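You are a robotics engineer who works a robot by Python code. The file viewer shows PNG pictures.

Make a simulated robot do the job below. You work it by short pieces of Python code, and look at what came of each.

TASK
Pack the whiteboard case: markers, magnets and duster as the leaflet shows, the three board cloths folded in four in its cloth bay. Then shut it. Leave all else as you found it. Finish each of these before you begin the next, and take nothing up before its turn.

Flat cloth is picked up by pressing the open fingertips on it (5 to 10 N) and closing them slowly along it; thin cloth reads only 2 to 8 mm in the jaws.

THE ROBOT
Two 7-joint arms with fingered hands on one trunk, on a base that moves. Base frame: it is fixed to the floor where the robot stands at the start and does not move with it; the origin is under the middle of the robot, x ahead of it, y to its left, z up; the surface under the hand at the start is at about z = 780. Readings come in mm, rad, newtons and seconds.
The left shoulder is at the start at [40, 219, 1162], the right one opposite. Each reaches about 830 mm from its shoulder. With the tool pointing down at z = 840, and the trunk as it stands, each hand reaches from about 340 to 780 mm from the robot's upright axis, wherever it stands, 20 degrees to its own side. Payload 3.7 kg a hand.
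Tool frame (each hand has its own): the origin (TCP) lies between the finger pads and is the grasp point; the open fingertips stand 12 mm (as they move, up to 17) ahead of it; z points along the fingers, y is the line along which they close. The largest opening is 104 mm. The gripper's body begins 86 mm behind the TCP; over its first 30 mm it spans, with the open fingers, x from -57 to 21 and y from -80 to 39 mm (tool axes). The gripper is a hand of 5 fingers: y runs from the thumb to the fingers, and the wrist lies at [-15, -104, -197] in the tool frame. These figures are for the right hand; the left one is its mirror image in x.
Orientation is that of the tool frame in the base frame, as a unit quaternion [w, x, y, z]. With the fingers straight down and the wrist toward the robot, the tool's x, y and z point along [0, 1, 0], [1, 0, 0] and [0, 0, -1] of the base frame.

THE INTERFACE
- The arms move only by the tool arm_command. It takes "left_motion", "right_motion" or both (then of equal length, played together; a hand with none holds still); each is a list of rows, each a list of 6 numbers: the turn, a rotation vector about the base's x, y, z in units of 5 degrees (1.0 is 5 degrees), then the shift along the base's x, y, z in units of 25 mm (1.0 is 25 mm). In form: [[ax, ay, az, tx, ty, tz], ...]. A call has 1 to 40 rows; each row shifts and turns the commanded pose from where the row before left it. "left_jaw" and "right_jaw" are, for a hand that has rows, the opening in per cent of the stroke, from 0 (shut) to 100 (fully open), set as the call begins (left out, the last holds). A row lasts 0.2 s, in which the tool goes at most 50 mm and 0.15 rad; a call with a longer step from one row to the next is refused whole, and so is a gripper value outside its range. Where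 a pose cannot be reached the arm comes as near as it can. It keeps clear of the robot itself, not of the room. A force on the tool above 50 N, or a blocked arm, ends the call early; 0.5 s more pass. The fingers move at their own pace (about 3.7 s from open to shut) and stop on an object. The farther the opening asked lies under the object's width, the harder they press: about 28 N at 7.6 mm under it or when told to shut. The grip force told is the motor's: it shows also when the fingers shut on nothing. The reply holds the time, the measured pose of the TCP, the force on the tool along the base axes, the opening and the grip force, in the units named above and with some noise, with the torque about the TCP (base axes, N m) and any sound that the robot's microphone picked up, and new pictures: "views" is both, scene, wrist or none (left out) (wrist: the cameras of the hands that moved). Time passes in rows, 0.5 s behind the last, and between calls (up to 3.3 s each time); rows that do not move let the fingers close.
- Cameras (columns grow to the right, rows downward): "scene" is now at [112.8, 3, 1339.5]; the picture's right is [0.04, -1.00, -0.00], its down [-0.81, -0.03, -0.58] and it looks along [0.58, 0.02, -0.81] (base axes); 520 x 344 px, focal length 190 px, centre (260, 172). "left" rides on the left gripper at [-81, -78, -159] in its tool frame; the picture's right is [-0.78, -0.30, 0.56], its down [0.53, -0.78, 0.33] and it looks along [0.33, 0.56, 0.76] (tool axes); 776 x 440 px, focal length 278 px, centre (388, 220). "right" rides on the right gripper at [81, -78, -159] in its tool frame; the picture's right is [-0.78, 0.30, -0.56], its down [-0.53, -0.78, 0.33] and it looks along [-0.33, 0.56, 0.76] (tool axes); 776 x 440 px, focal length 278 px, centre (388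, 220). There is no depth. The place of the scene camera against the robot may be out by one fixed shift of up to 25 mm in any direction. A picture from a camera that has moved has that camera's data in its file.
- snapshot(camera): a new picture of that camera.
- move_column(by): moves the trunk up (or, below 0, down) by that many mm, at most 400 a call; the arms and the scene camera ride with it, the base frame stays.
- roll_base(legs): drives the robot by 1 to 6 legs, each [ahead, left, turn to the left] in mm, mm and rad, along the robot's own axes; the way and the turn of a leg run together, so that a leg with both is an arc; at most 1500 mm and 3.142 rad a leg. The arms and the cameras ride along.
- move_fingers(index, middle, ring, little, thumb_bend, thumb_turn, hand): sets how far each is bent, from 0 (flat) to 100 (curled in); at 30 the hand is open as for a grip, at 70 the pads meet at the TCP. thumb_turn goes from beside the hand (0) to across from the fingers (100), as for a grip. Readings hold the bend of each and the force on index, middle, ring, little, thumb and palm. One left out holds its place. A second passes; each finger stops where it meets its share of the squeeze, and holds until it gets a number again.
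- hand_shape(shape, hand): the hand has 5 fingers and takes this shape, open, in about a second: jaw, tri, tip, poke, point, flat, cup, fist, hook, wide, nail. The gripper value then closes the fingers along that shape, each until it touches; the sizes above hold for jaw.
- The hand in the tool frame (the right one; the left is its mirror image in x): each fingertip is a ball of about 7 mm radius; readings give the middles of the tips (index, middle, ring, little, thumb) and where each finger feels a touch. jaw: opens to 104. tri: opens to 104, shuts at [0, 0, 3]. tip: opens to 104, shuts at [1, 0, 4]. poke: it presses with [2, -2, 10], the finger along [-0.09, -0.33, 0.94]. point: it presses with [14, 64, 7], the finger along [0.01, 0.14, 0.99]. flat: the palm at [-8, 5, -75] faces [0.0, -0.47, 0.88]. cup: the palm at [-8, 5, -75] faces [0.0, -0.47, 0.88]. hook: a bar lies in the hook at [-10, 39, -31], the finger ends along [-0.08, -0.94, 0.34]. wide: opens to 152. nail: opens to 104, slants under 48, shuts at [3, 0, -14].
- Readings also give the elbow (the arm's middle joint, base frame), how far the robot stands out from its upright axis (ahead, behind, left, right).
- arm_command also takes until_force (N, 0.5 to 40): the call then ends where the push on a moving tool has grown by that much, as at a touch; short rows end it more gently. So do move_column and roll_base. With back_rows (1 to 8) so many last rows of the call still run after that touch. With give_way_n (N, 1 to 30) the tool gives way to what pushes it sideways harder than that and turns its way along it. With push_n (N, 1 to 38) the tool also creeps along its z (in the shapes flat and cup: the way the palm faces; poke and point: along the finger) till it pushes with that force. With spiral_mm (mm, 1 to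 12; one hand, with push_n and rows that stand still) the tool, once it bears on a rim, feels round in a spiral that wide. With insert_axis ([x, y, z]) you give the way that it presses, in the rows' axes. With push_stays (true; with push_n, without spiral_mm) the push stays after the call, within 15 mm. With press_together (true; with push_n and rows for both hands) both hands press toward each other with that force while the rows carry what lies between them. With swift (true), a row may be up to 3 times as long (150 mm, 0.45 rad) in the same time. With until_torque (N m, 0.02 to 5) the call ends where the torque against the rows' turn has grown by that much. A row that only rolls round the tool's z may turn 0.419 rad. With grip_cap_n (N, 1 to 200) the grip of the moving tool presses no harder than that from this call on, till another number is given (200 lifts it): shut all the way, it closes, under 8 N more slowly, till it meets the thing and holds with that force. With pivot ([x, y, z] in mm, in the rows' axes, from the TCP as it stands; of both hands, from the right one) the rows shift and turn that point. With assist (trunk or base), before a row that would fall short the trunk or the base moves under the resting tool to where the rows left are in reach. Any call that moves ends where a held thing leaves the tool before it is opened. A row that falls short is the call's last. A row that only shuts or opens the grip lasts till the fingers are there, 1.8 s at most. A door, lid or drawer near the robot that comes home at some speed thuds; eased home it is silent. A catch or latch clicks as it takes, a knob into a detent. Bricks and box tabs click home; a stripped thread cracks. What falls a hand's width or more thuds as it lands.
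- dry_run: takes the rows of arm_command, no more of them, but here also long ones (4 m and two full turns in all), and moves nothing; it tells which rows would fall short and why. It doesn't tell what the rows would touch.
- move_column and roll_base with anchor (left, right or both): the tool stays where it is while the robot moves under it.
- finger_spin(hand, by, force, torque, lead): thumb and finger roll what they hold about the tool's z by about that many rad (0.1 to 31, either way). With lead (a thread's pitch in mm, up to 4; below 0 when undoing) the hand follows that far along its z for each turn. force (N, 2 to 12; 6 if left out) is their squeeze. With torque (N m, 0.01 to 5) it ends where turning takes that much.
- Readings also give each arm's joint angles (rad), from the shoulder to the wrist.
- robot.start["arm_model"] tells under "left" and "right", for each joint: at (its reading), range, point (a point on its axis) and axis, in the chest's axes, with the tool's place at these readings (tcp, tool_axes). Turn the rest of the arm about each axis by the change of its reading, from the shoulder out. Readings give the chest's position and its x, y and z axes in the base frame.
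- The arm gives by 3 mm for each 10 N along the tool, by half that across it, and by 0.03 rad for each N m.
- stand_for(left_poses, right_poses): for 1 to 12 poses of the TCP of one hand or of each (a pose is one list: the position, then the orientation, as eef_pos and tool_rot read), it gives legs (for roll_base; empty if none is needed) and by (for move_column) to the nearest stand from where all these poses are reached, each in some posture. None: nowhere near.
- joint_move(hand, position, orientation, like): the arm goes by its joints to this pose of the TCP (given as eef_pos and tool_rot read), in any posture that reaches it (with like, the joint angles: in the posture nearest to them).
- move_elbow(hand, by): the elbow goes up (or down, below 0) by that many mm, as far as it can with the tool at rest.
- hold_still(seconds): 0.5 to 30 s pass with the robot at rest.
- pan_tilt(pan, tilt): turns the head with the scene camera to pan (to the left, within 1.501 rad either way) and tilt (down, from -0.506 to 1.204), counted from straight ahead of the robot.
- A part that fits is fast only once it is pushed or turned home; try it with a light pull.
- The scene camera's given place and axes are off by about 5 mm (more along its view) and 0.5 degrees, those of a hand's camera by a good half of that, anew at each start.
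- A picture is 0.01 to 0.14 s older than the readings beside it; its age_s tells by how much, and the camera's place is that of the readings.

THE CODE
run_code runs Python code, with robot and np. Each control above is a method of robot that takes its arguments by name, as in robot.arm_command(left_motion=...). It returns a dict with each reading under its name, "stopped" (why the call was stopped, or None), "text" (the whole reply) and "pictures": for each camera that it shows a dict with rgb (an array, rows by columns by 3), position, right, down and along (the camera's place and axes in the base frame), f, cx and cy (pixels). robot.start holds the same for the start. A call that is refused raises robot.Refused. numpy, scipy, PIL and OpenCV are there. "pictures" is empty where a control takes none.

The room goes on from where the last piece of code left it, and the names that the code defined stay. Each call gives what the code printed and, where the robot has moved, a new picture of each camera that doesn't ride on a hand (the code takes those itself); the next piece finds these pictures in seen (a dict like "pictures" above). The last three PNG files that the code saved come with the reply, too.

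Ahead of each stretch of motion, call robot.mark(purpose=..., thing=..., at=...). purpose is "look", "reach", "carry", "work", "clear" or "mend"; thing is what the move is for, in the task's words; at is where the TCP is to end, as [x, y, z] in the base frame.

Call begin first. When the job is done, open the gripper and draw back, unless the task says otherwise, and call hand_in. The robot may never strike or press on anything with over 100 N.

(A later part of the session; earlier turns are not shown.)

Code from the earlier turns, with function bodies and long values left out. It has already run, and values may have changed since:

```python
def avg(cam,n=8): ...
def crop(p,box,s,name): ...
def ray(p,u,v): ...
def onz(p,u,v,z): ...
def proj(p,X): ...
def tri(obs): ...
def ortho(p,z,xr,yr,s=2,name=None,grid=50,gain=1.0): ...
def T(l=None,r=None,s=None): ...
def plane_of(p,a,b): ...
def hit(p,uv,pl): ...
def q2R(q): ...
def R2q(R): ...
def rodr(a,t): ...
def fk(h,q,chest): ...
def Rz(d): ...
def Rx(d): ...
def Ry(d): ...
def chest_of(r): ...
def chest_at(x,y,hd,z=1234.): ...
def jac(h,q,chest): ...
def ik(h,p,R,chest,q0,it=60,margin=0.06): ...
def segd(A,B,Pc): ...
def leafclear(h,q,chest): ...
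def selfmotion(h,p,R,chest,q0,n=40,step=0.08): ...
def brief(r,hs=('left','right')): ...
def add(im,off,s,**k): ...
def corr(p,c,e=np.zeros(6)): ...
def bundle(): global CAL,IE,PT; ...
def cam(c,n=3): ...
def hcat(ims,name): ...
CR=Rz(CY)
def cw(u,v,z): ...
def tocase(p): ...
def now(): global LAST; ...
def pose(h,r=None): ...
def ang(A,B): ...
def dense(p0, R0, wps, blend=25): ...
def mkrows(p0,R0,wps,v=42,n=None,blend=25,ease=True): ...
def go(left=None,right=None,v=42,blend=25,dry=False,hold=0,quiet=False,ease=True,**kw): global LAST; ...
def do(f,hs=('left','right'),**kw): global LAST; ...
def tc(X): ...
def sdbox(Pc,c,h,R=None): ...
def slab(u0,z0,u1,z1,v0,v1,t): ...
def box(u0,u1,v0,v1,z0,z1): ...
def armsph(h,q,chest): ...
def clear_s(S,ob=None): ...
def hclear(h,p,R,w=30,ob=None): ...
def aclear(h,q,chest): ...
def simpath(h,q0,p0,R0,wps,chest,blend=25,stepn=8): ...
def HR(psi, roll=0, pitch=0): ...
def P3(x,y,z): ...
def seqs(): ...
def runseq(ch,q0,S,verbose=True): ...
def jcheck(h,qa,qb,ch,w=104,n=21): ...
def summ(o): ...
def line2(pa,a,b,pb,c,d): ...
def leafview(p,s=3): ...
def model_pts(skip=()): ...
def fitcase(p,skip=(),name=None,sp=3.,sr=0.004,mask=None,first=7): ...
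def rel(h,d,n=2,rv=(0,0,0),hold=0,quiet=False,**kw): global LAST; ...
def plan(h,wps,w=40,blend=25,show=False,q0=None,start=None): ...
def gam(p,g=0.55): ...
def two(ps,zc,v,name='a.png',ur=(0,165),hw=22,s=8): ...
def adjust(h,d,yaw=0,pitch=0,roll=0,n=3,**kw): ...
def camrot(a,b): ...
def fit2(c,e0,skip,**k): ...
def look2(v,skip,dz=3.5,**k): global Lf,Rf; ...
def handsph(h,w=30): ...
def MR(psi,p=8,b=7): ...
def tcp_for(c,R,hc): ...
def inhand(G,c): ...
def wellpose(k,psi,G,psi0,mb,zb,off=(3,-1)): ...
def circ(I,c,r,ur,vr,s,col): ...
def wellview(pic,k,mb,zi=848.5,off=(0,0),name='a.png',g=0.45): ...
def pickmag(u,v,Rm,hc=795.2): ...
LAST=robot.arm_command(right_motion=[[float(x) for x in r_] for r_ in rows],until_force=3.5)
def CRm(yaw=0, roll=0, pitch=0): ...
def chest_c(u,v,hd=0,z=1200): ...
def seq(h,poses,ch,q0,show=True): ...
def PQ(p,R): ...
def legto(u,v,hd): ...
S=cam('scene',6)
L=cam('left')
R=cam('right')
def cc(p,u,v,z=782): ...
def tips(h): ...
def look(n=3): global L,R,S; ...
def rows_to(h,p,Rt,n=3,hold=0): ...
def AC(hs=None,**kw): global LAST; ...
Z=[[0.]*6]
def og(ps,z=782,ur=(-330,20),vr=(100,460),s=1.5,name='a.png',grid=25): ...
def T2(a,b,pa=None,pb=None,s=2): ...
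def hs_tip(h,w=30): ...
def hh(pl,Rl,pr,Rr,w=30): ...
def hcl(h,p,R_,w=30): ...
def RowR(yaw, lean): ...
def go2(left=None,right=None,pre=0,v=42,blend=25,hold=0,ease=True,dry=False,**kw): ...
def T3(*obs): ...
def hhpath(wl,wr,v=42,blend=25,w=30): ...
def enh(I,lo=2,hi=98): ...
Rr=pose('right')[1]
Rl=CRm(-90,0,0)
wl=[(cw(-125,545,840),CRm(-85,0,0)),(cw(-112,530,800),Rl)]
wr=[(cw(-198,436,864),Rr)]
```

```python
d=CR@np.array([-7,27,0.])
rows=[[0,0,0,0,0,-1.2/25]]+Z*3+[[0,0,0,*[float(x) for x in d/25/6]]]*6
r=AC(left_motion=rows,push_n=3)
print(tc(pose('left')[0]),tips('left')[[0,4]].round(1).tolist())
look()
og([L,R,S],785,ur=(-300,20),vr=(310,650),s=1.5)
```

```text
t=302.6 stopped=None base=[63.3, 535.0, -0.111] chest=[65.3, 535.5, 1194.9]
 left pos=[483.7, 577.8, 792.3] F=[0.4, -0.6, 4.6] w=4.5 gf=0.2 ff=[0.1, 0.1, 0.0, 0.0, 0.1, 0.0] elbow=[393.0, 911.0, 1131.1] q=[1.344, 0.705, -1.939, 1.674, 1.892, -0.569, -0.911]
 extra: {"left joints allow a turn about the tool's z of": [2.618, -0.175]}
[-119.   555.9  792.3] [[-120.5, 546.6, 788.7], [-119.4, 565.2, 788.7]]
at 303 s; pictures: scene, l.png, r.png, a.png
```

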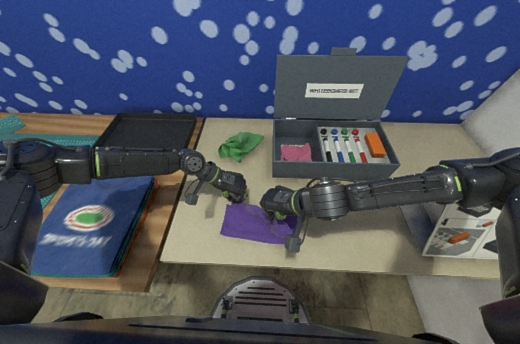

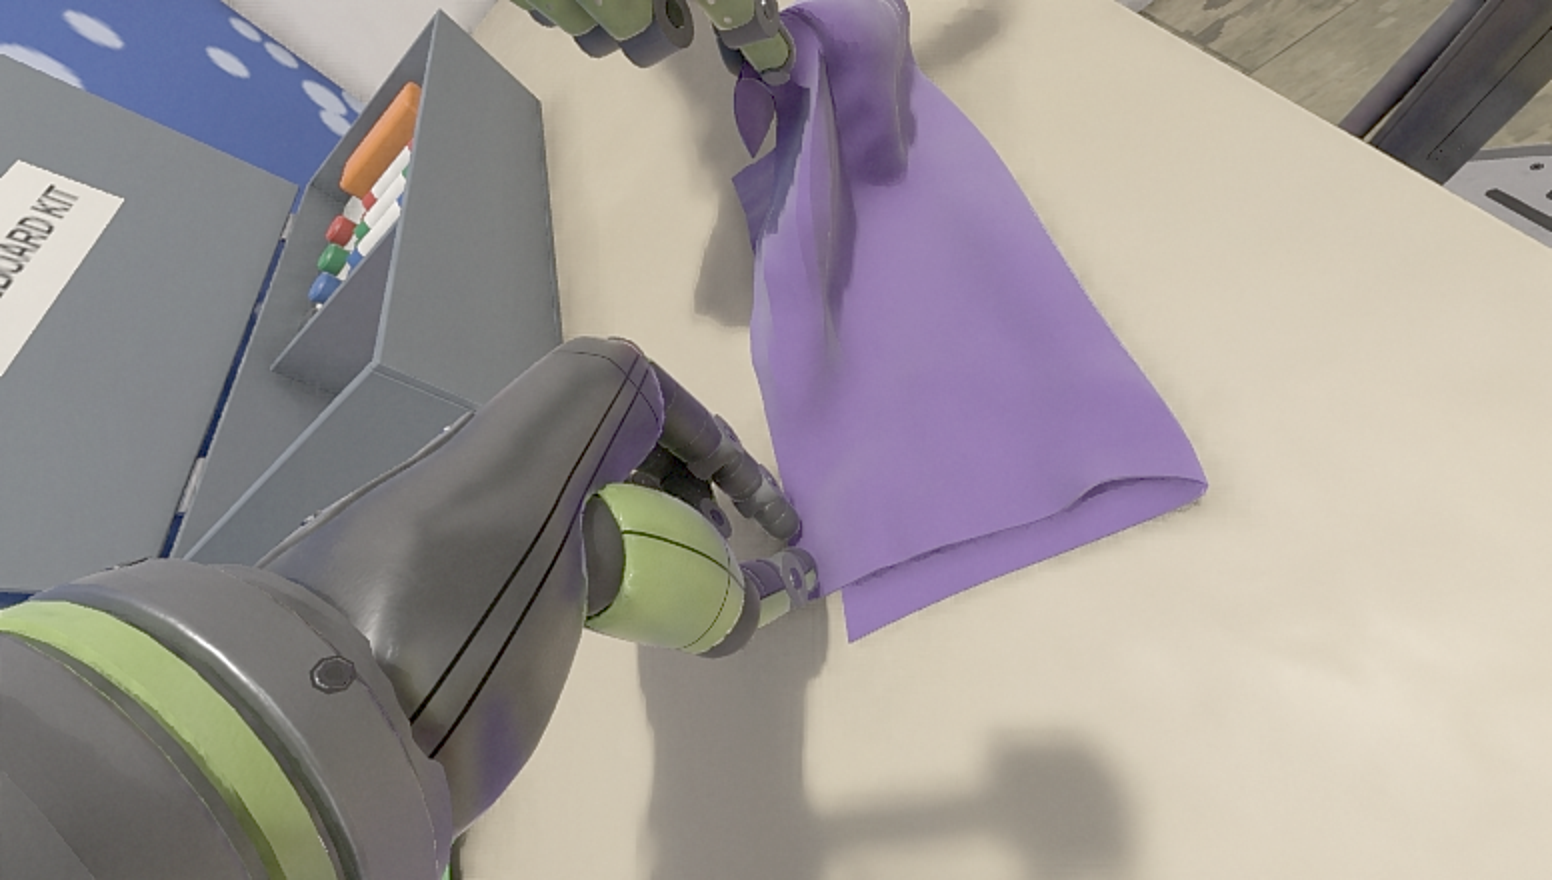

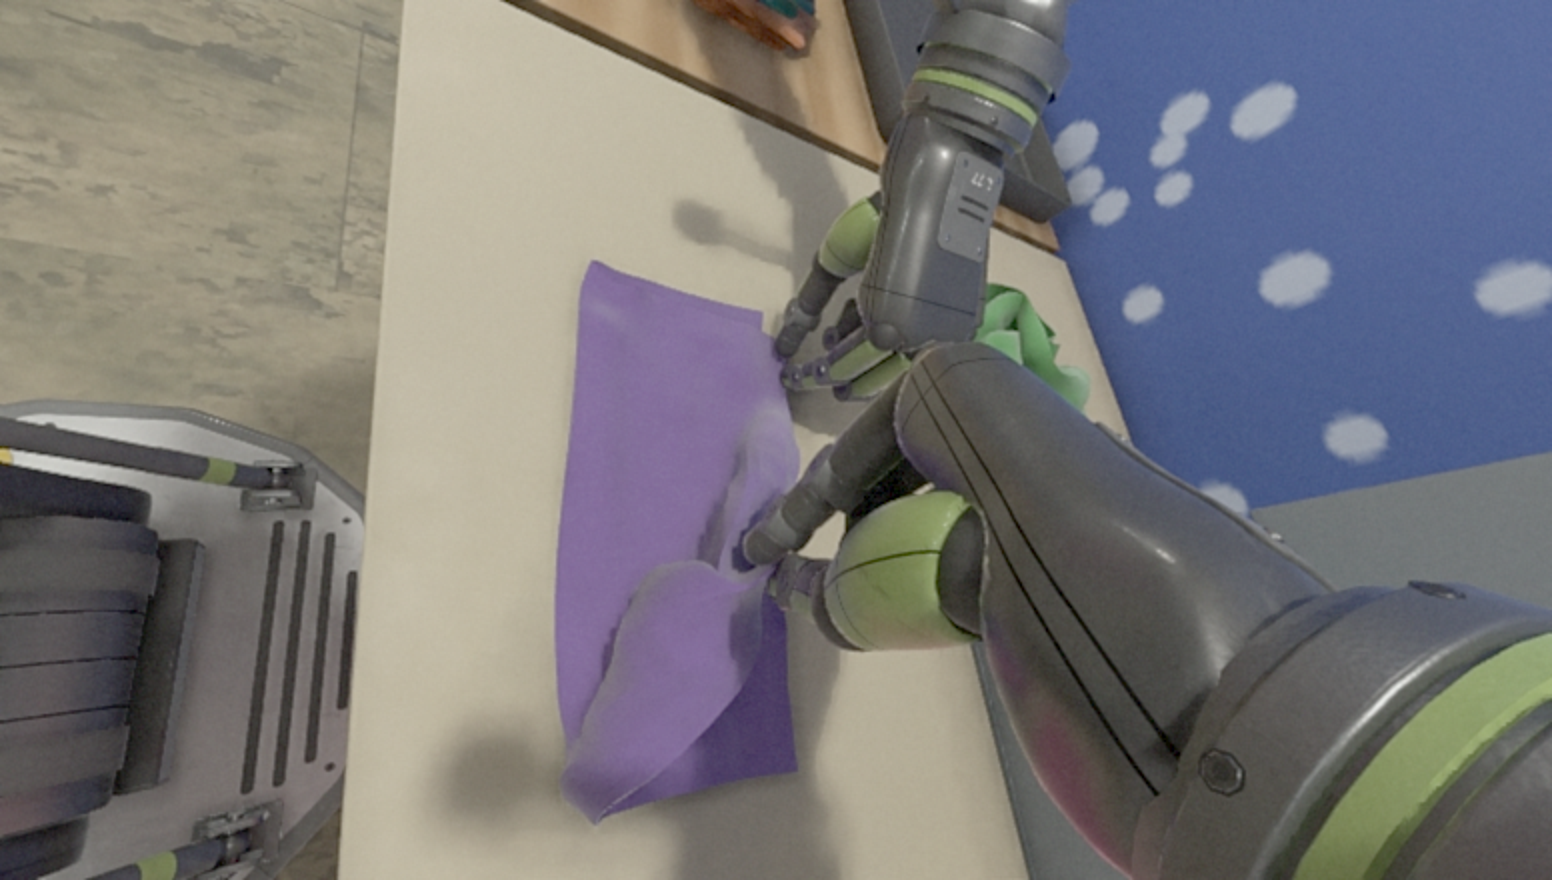

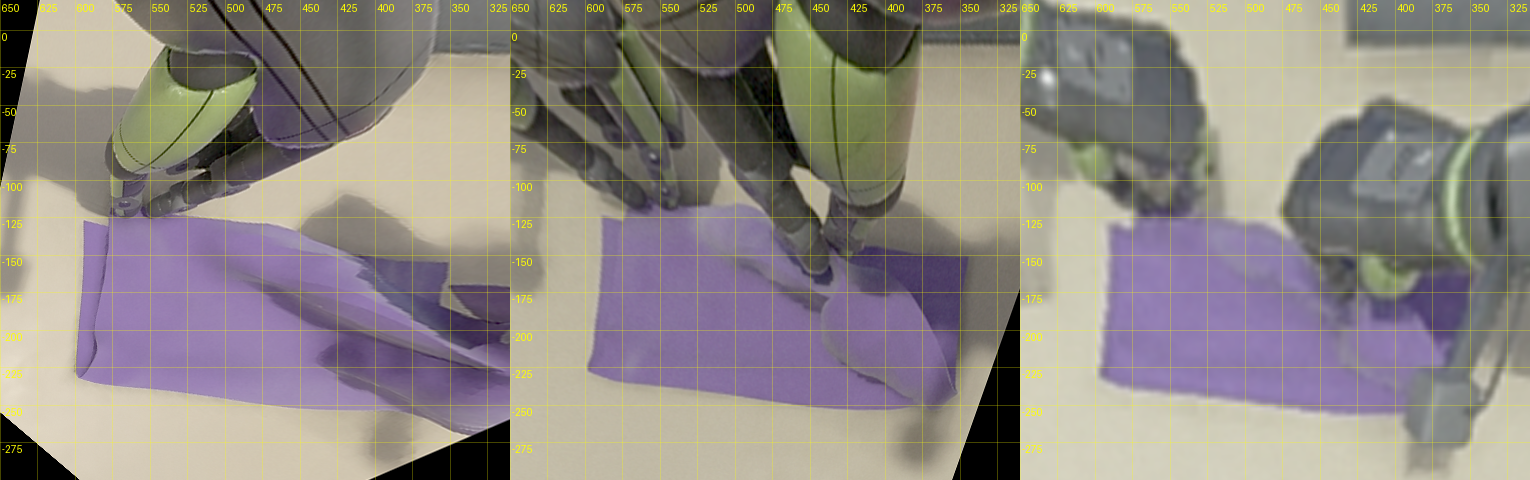

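```python
pr,Rr=pose('right');pc=pr+Rr@np.array([-4,-2,3.])
print('pinch',tc(pc))
for z in (860,850,840,830,820):print(z,cc(L,753/2,157/2,z),cc(L,737/2,85/2,z))
crop(gam(L),(330,0,480,150),7,'a.png');crop(gam(R),(270,200,450,420),5,'b.png')
```

```text
pinch [-195.7  431.2  860.6]
860 [-183.7  478.7  860. ] [-190.   440.1  860. ]
850 [-181.9  461.5  850. ] [-188.9  418.7  850. ]
840 [-180.2  444.3  840. ] [-187.8  397.3  840. ]
830 [-178.4  427.1  830. ] [-186.7  375.8  830. ]
820 [-176.6  409.9  820. ] [-185.6  354.4  820. ]
at 303 s; pictures: a.png, b.png
```

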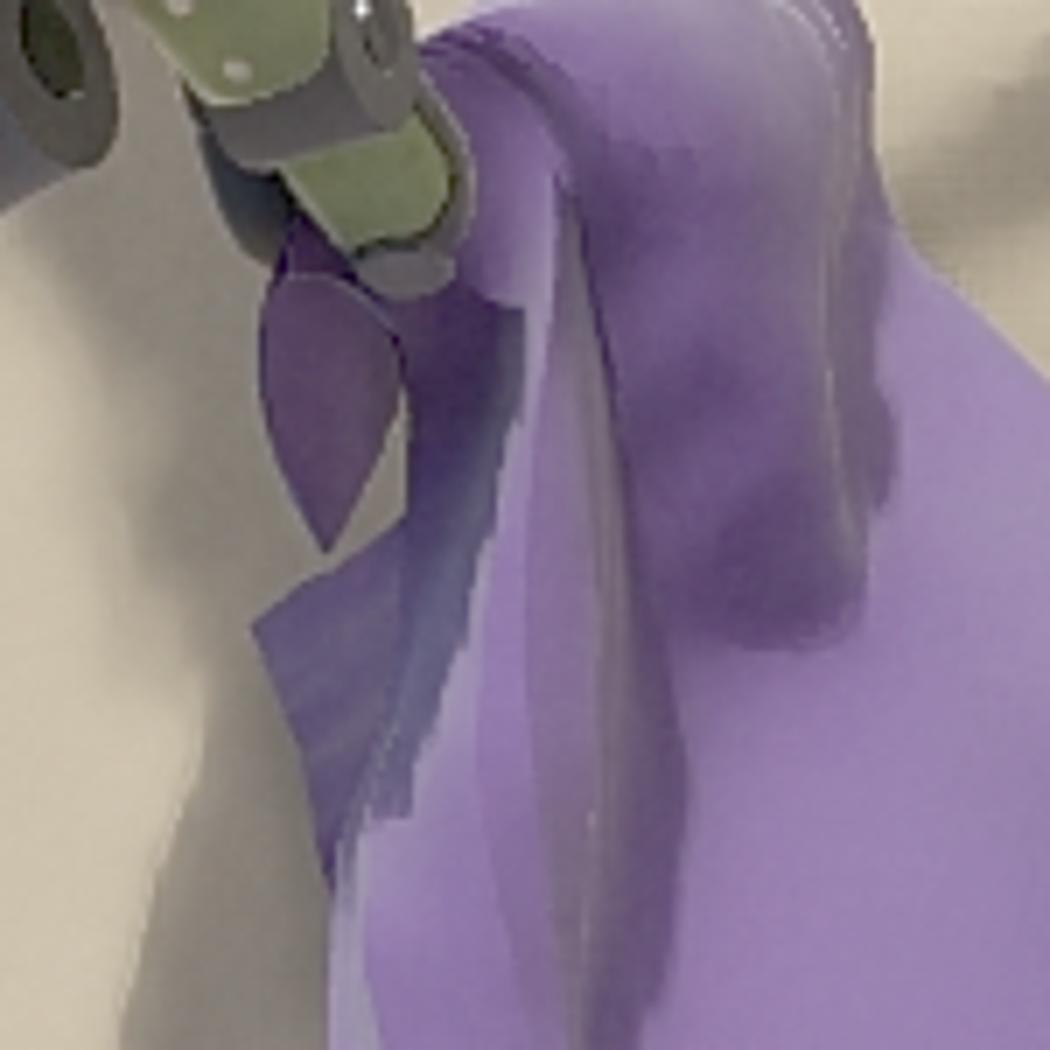

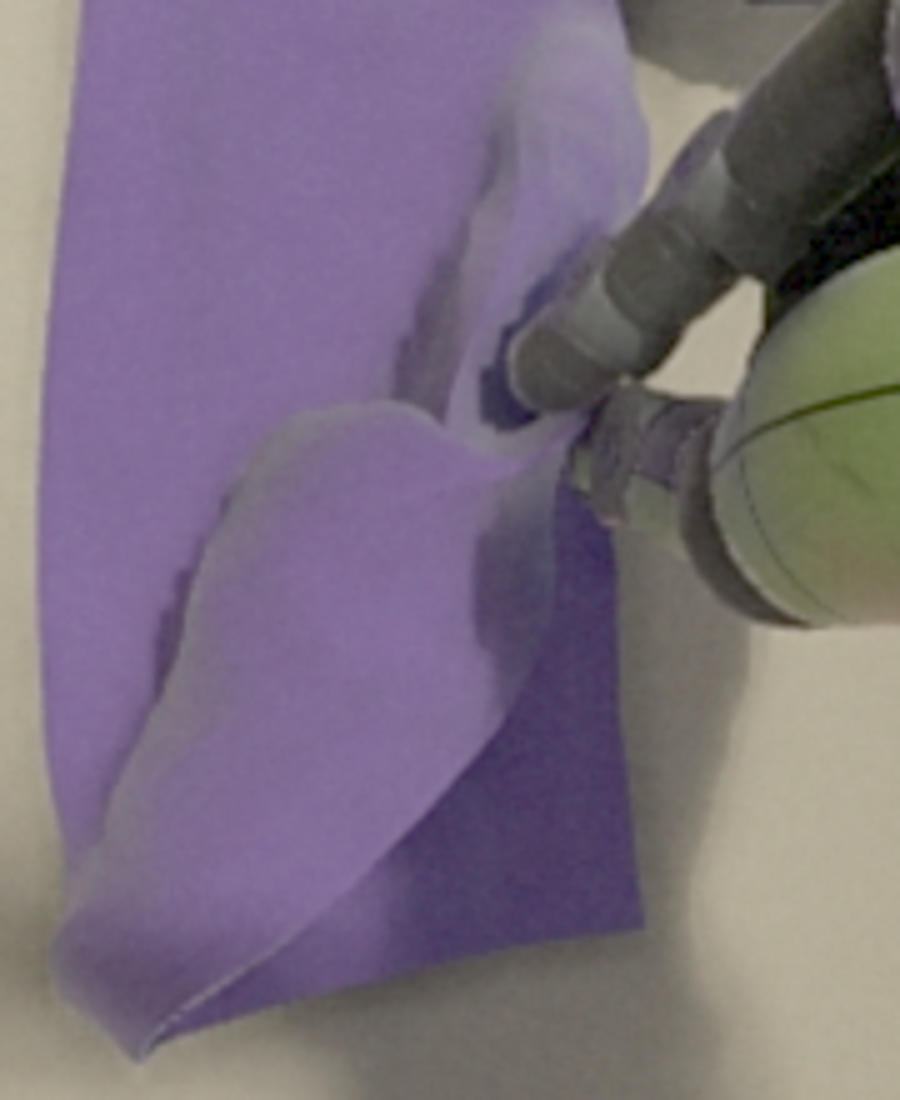

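```python
wr=[(cw(-168,408,838),CRm(70,0,-8)),(cw(-154,400,818),CRm(76,0,-14)),(cw(-163,412,799),CRm(76,0,-14))]
plan('right',wr);print([hh(*pose('left'),*w,5) for w in wr])
robot.mark(purpose='mend',thing='purple board cloth',at=[float(x) for x in wr[-1][0].round()])
r=go2(None,wr,v=13,blend=6)
print(tc(pose('right')[0]),tips('right')[[0,4]].round(1).tolist(),LAST['left_wrist_force'])
look()
crop(gam(L),(300,0,560,340),3.4,'l.png');crop(gam(R),(200,100,480,400),3.8,'r.png')
```

```text
right fail 0 arm (109.4, 'leaf', 7) hand (91.3, 'front', 9) @14/17 lim 0.26 j4 jump 0.06 min|q6| 0.62 q [1.53, 0.49, -2.15, 1.88, 1.23, -0.62, 0.21] elbow [ 348.  148. 1174.]
[(72.1, 7, 7), (61.9, 7, 7), (51.5, 7, 8)]
t=306.1 stopped=None base=[63.3, 535.0, -0.111] chest=[65.5, 535.9, 1194.4]
 right pos=[423.3, 440.6, 799.0] F=[0.1, -0.7, 0.1] w=0.0 gf=10.1 ff=[0.1, 0.0, 0.1, 0.0, 0.1, 0.1] elbow=[349.0, 148.9, 1179.1] q=[1.557, 0.483, -2.18, 1.895, 1.223, -0.599, 0.244]
 extra: {"right joints allow a turn about the tool's z of": [2.618, -2.967]}
[-163.5  412.7  799. ] [[-165.1, 413.4, 795.3], [-155.0, 405.3, 798.3]] [0.0, 0.8, 2.5]
at 306 s; pictures: scene, l.png, r.png
```

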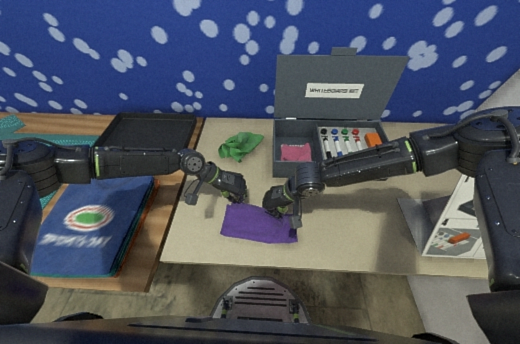

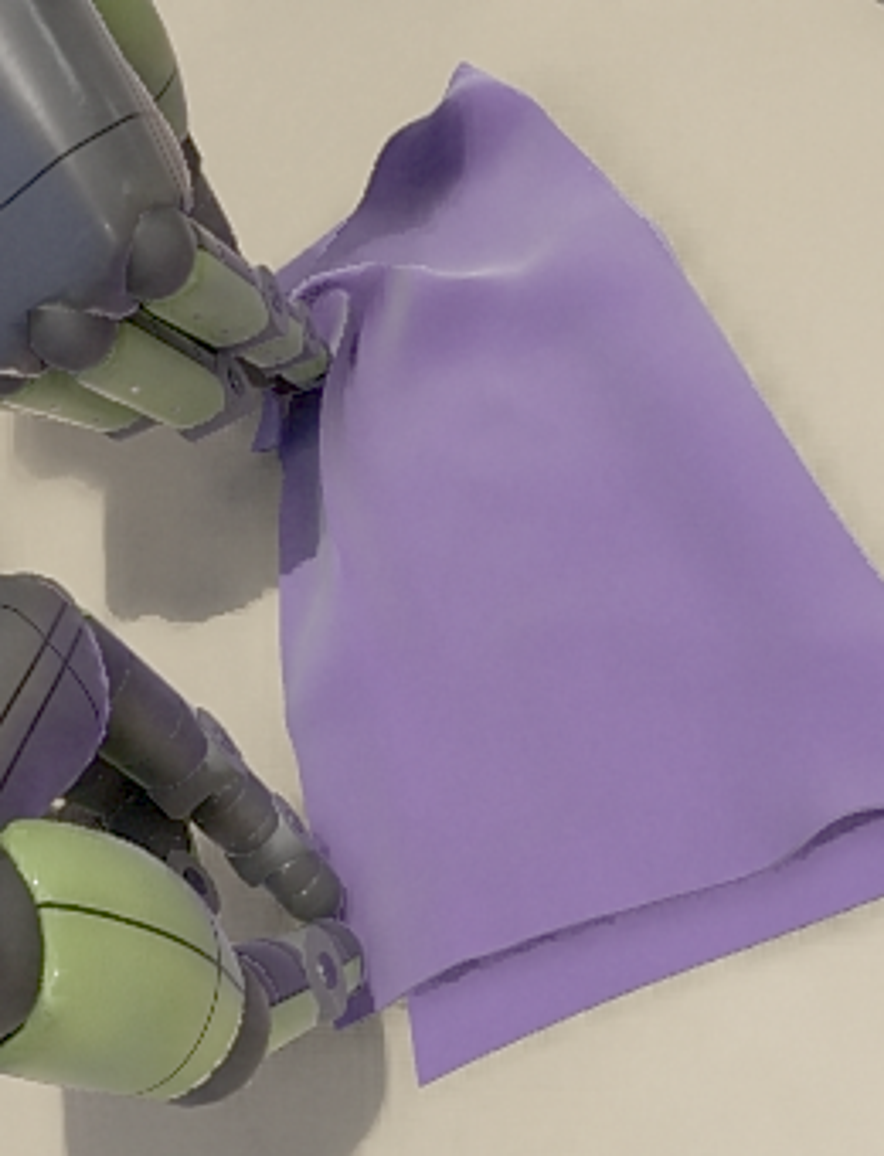

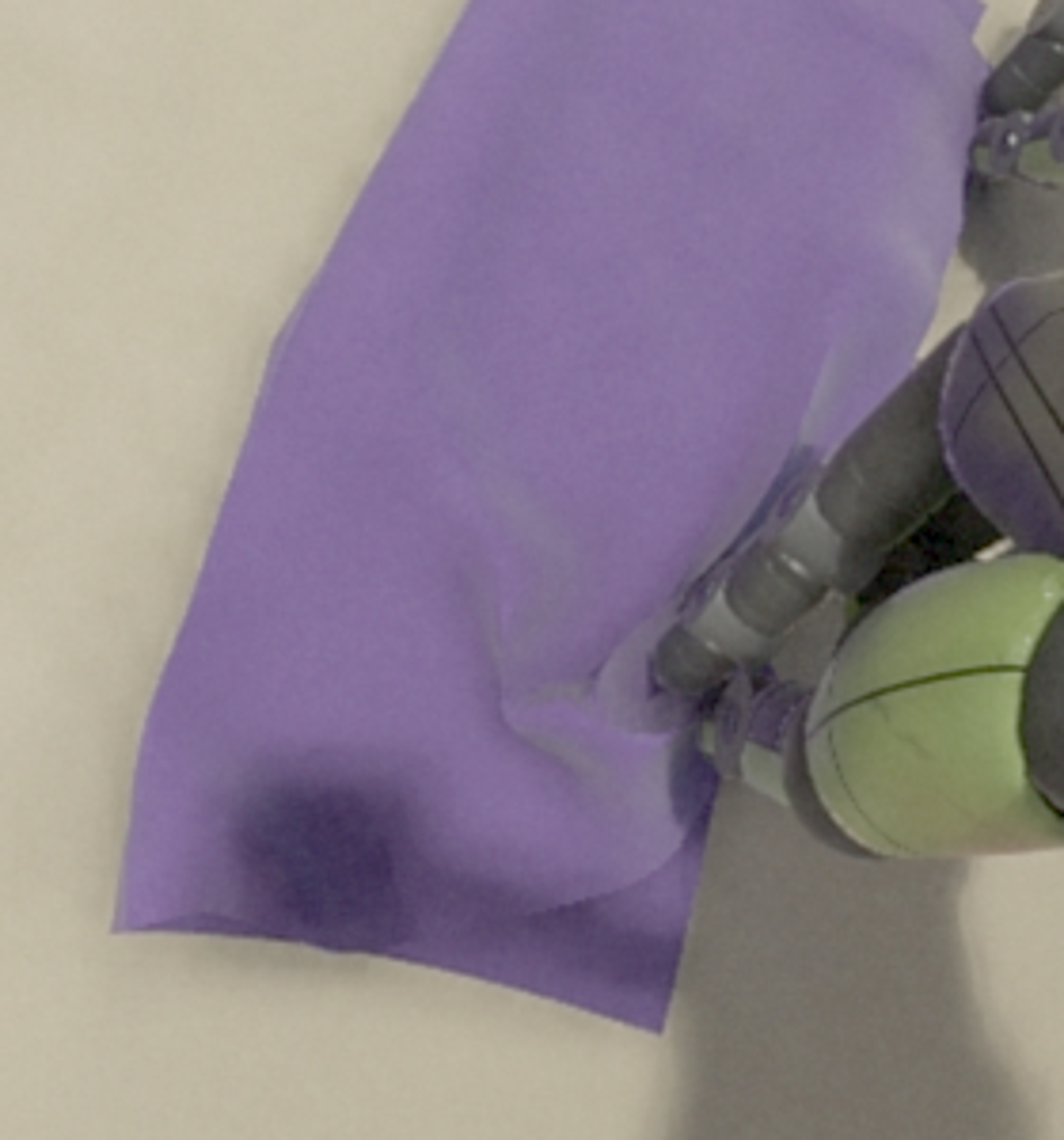

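```python
look()
print(tc(pose('left')[0]), tc(pose('right')[0]))
print(tips('right')); print(tips('left'))
og([L,R,S],783,(-320,-20),(280,660),2,'o.png')
```

```text
[-119.3  556.9  792. ] [-163.5  412.7  799. ]
[[-165.1  413.4  795.3]
 [-152.1  421.1  855.7]
 [-136.4  417.4  863.1]
 [-124.7  414.2  869.3]
 [-155.   405.3  798.3]]
[[-120.7  549.5  788.1]
 [-110.2  561.3  841. ]
 [ -94.5  564.3  848.6]
 [ -83.3  565.5  854.2]
 [-119.1  563.9  789.3]]
at 306 s; pictures: l.png, r.png
```

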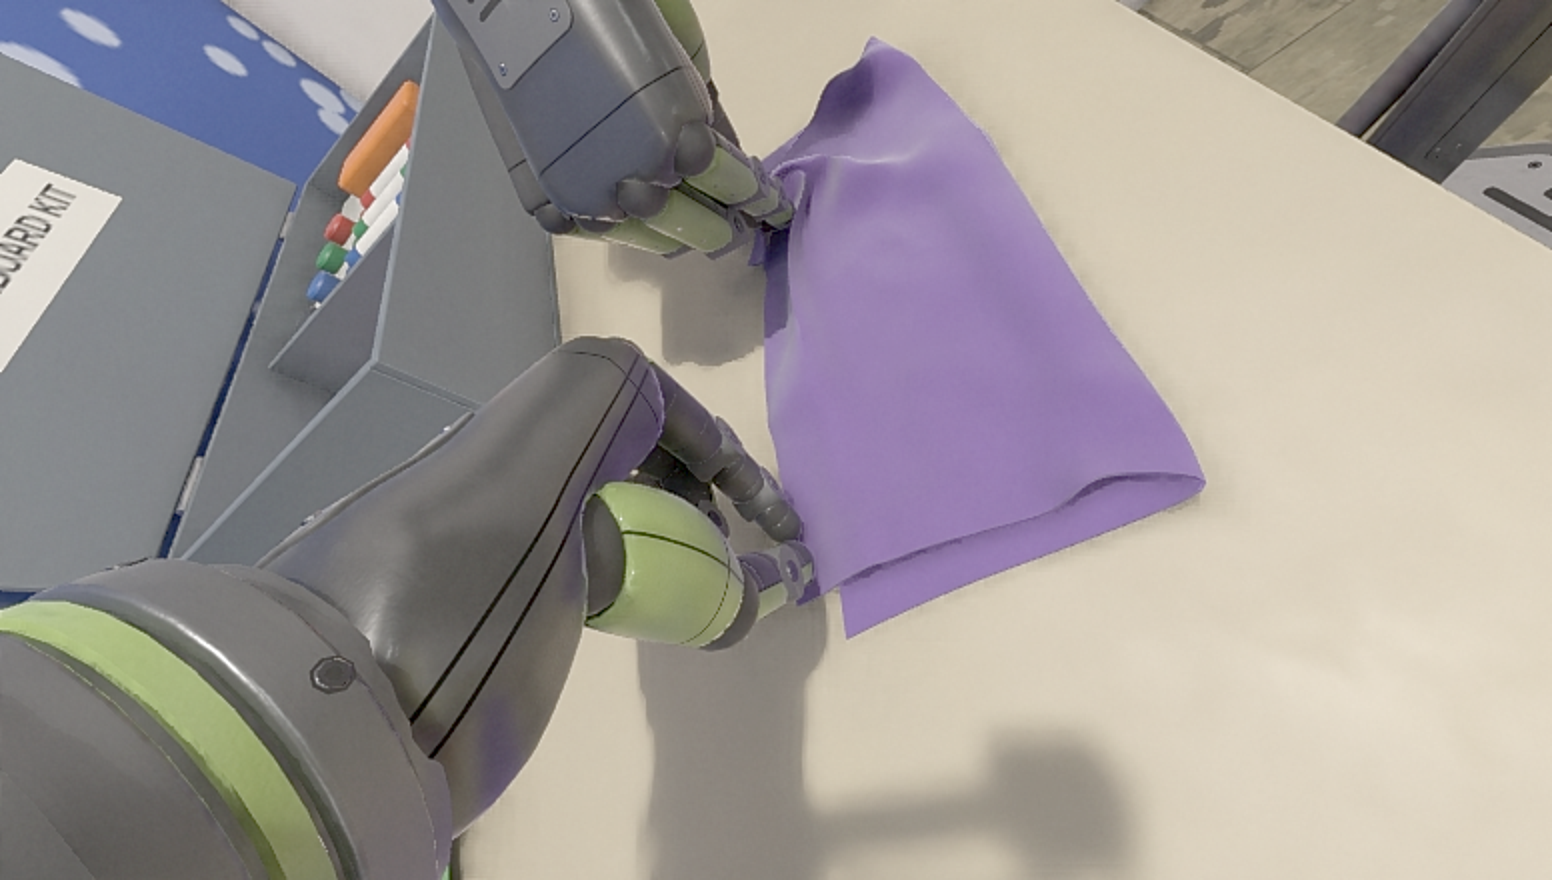

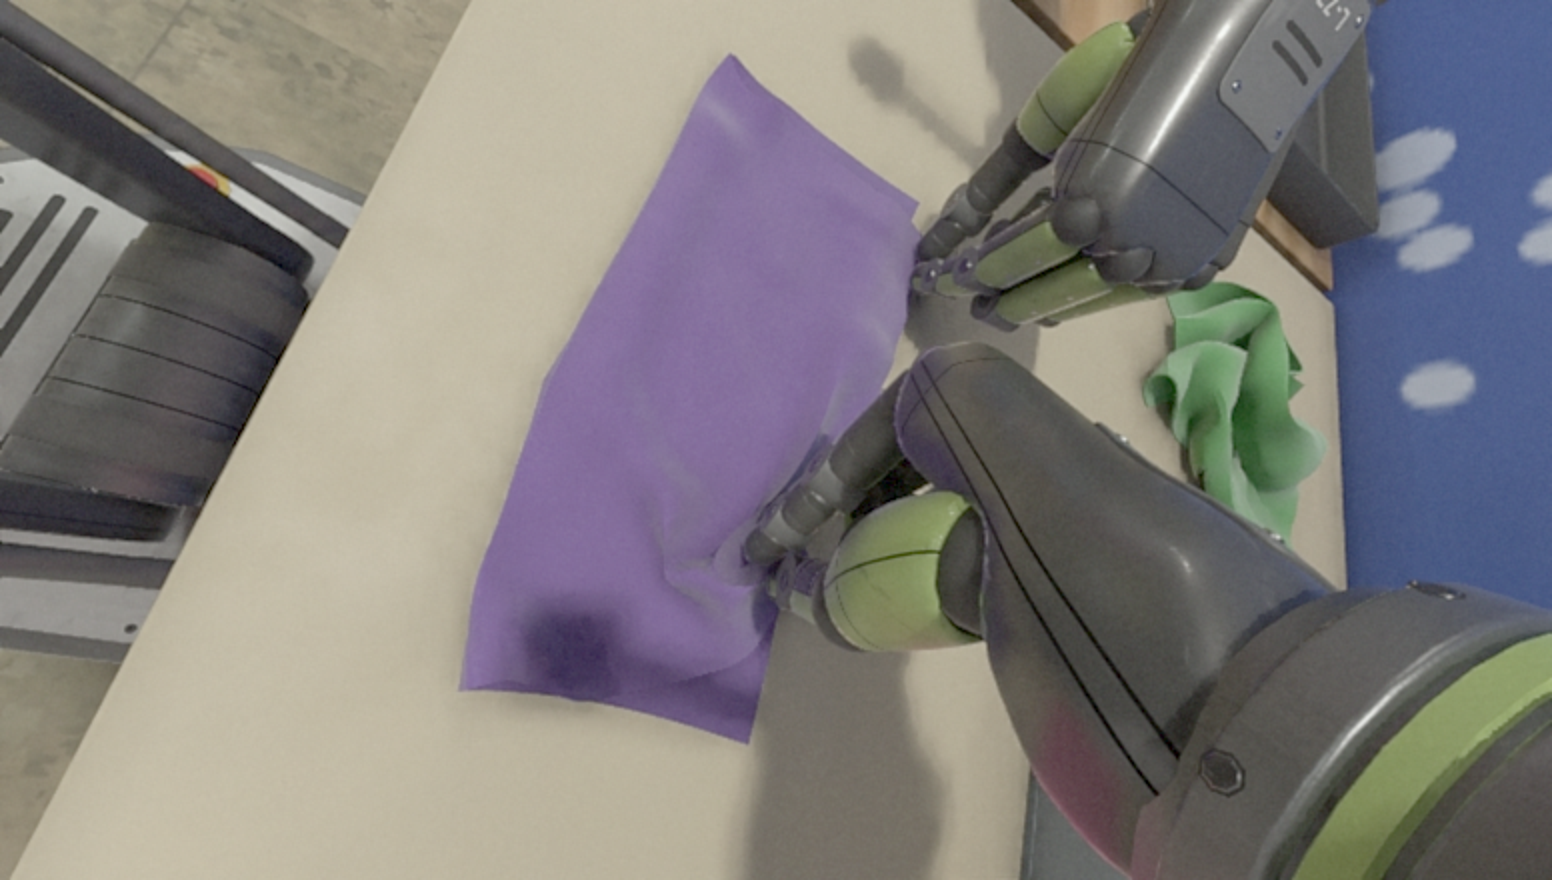

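```python
og([L,R],783,(-320,-20),(280,660),2,'a.png')
crop(gam(L),(340,40,440,150),8,'b.png'); crop(gam(R),(320,240,440,380),7,'c.png')
```

```text
at 306 s; pictures: a.png, b.png, c.png
```

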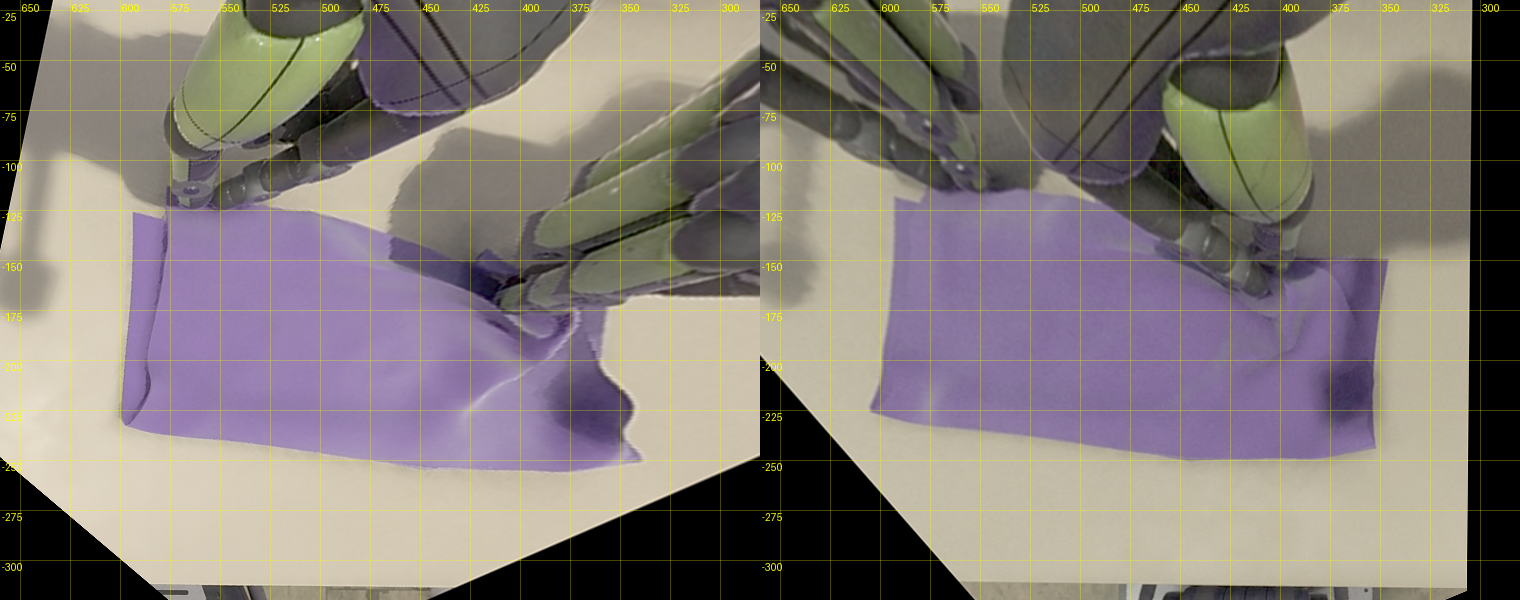

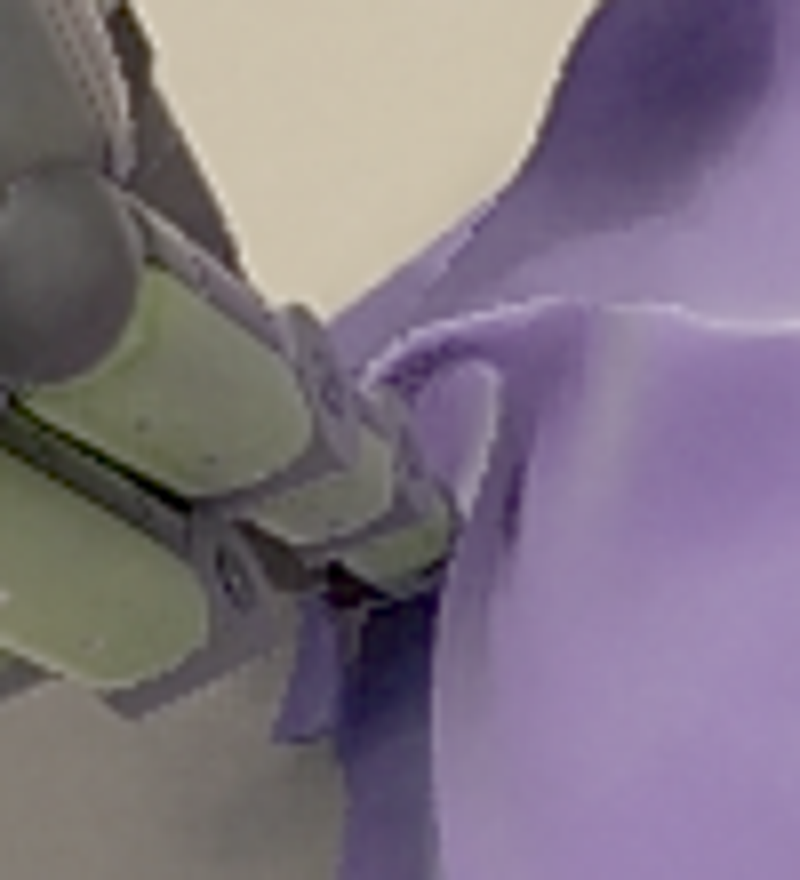

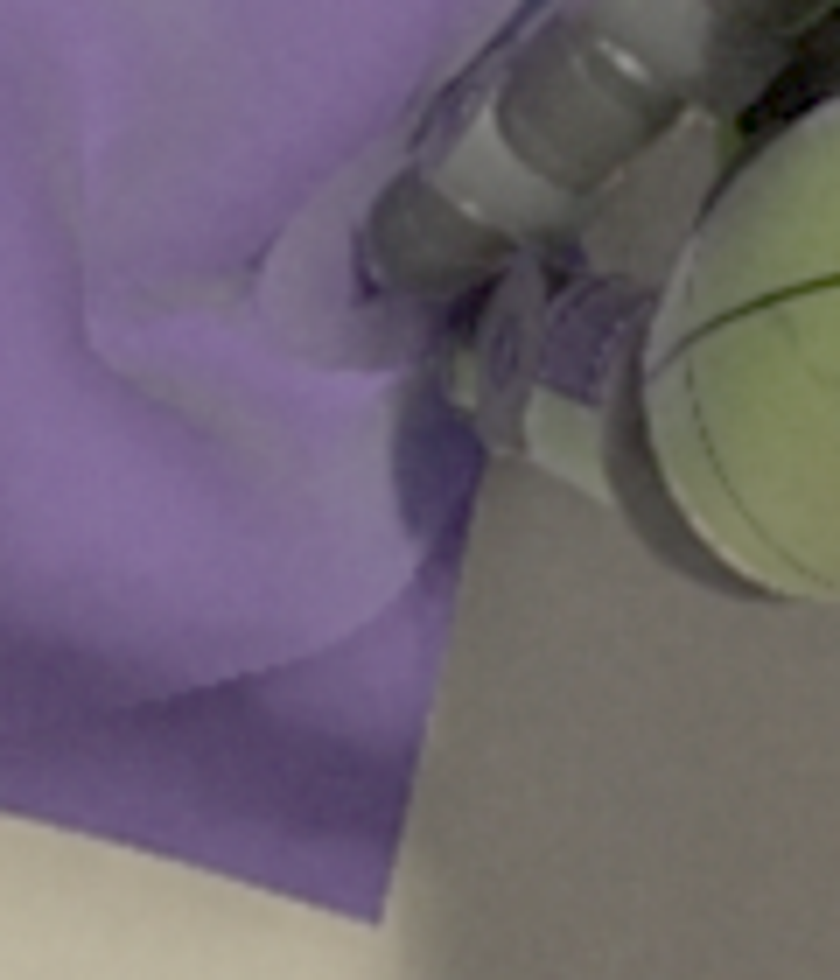

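```python
robot.mark(purpose='mend',thing='purple board cloth',at=list(cw(-152,365,850)))
Rr=pose('right')[1]
r=go2(None,[(cw(-158,395,797),Rr),(cw(-152,372,797),Rr)],pre=2,v=8,right_jaw=40)
print(r['stopped'],tc(pose('right')[0]),tips('right'))
look()
og([L,R],783,(-320,-20),(280,660),2,'a.png')
```

```text
t=309.2 stopped=None base=[63.3, 535.0, -0.111] chest=[64.8, 536.0, 1194.4]
 right pos=[431.4, 402.6, 801.2] F=[0.0, 2.7, 7.1] w=43.0 gf=0.1 ff=[0.0, 0.1, 0.1, 0.1, 0.0, 0.1] elbow=[327.0, 116.8, 1177.0] q=[1.545, 0.607, -2.155, 1.892, 1.307, -0.599, 0.054]
 extra: {"right joints allow a turn about the tool's z of": [2.793, -2.967]}
None [-151.1  375.9  801.2] [[-144.5  402.5  790.4]
 [-141.3  379.9  848.1]
 [-125.6  375.1  857.4]
 [-114.4  372.7  864.1]
 [-158.8  347.9  805.5]]
at 309 s; pictures: scene, l.png, r.png, a.png
```

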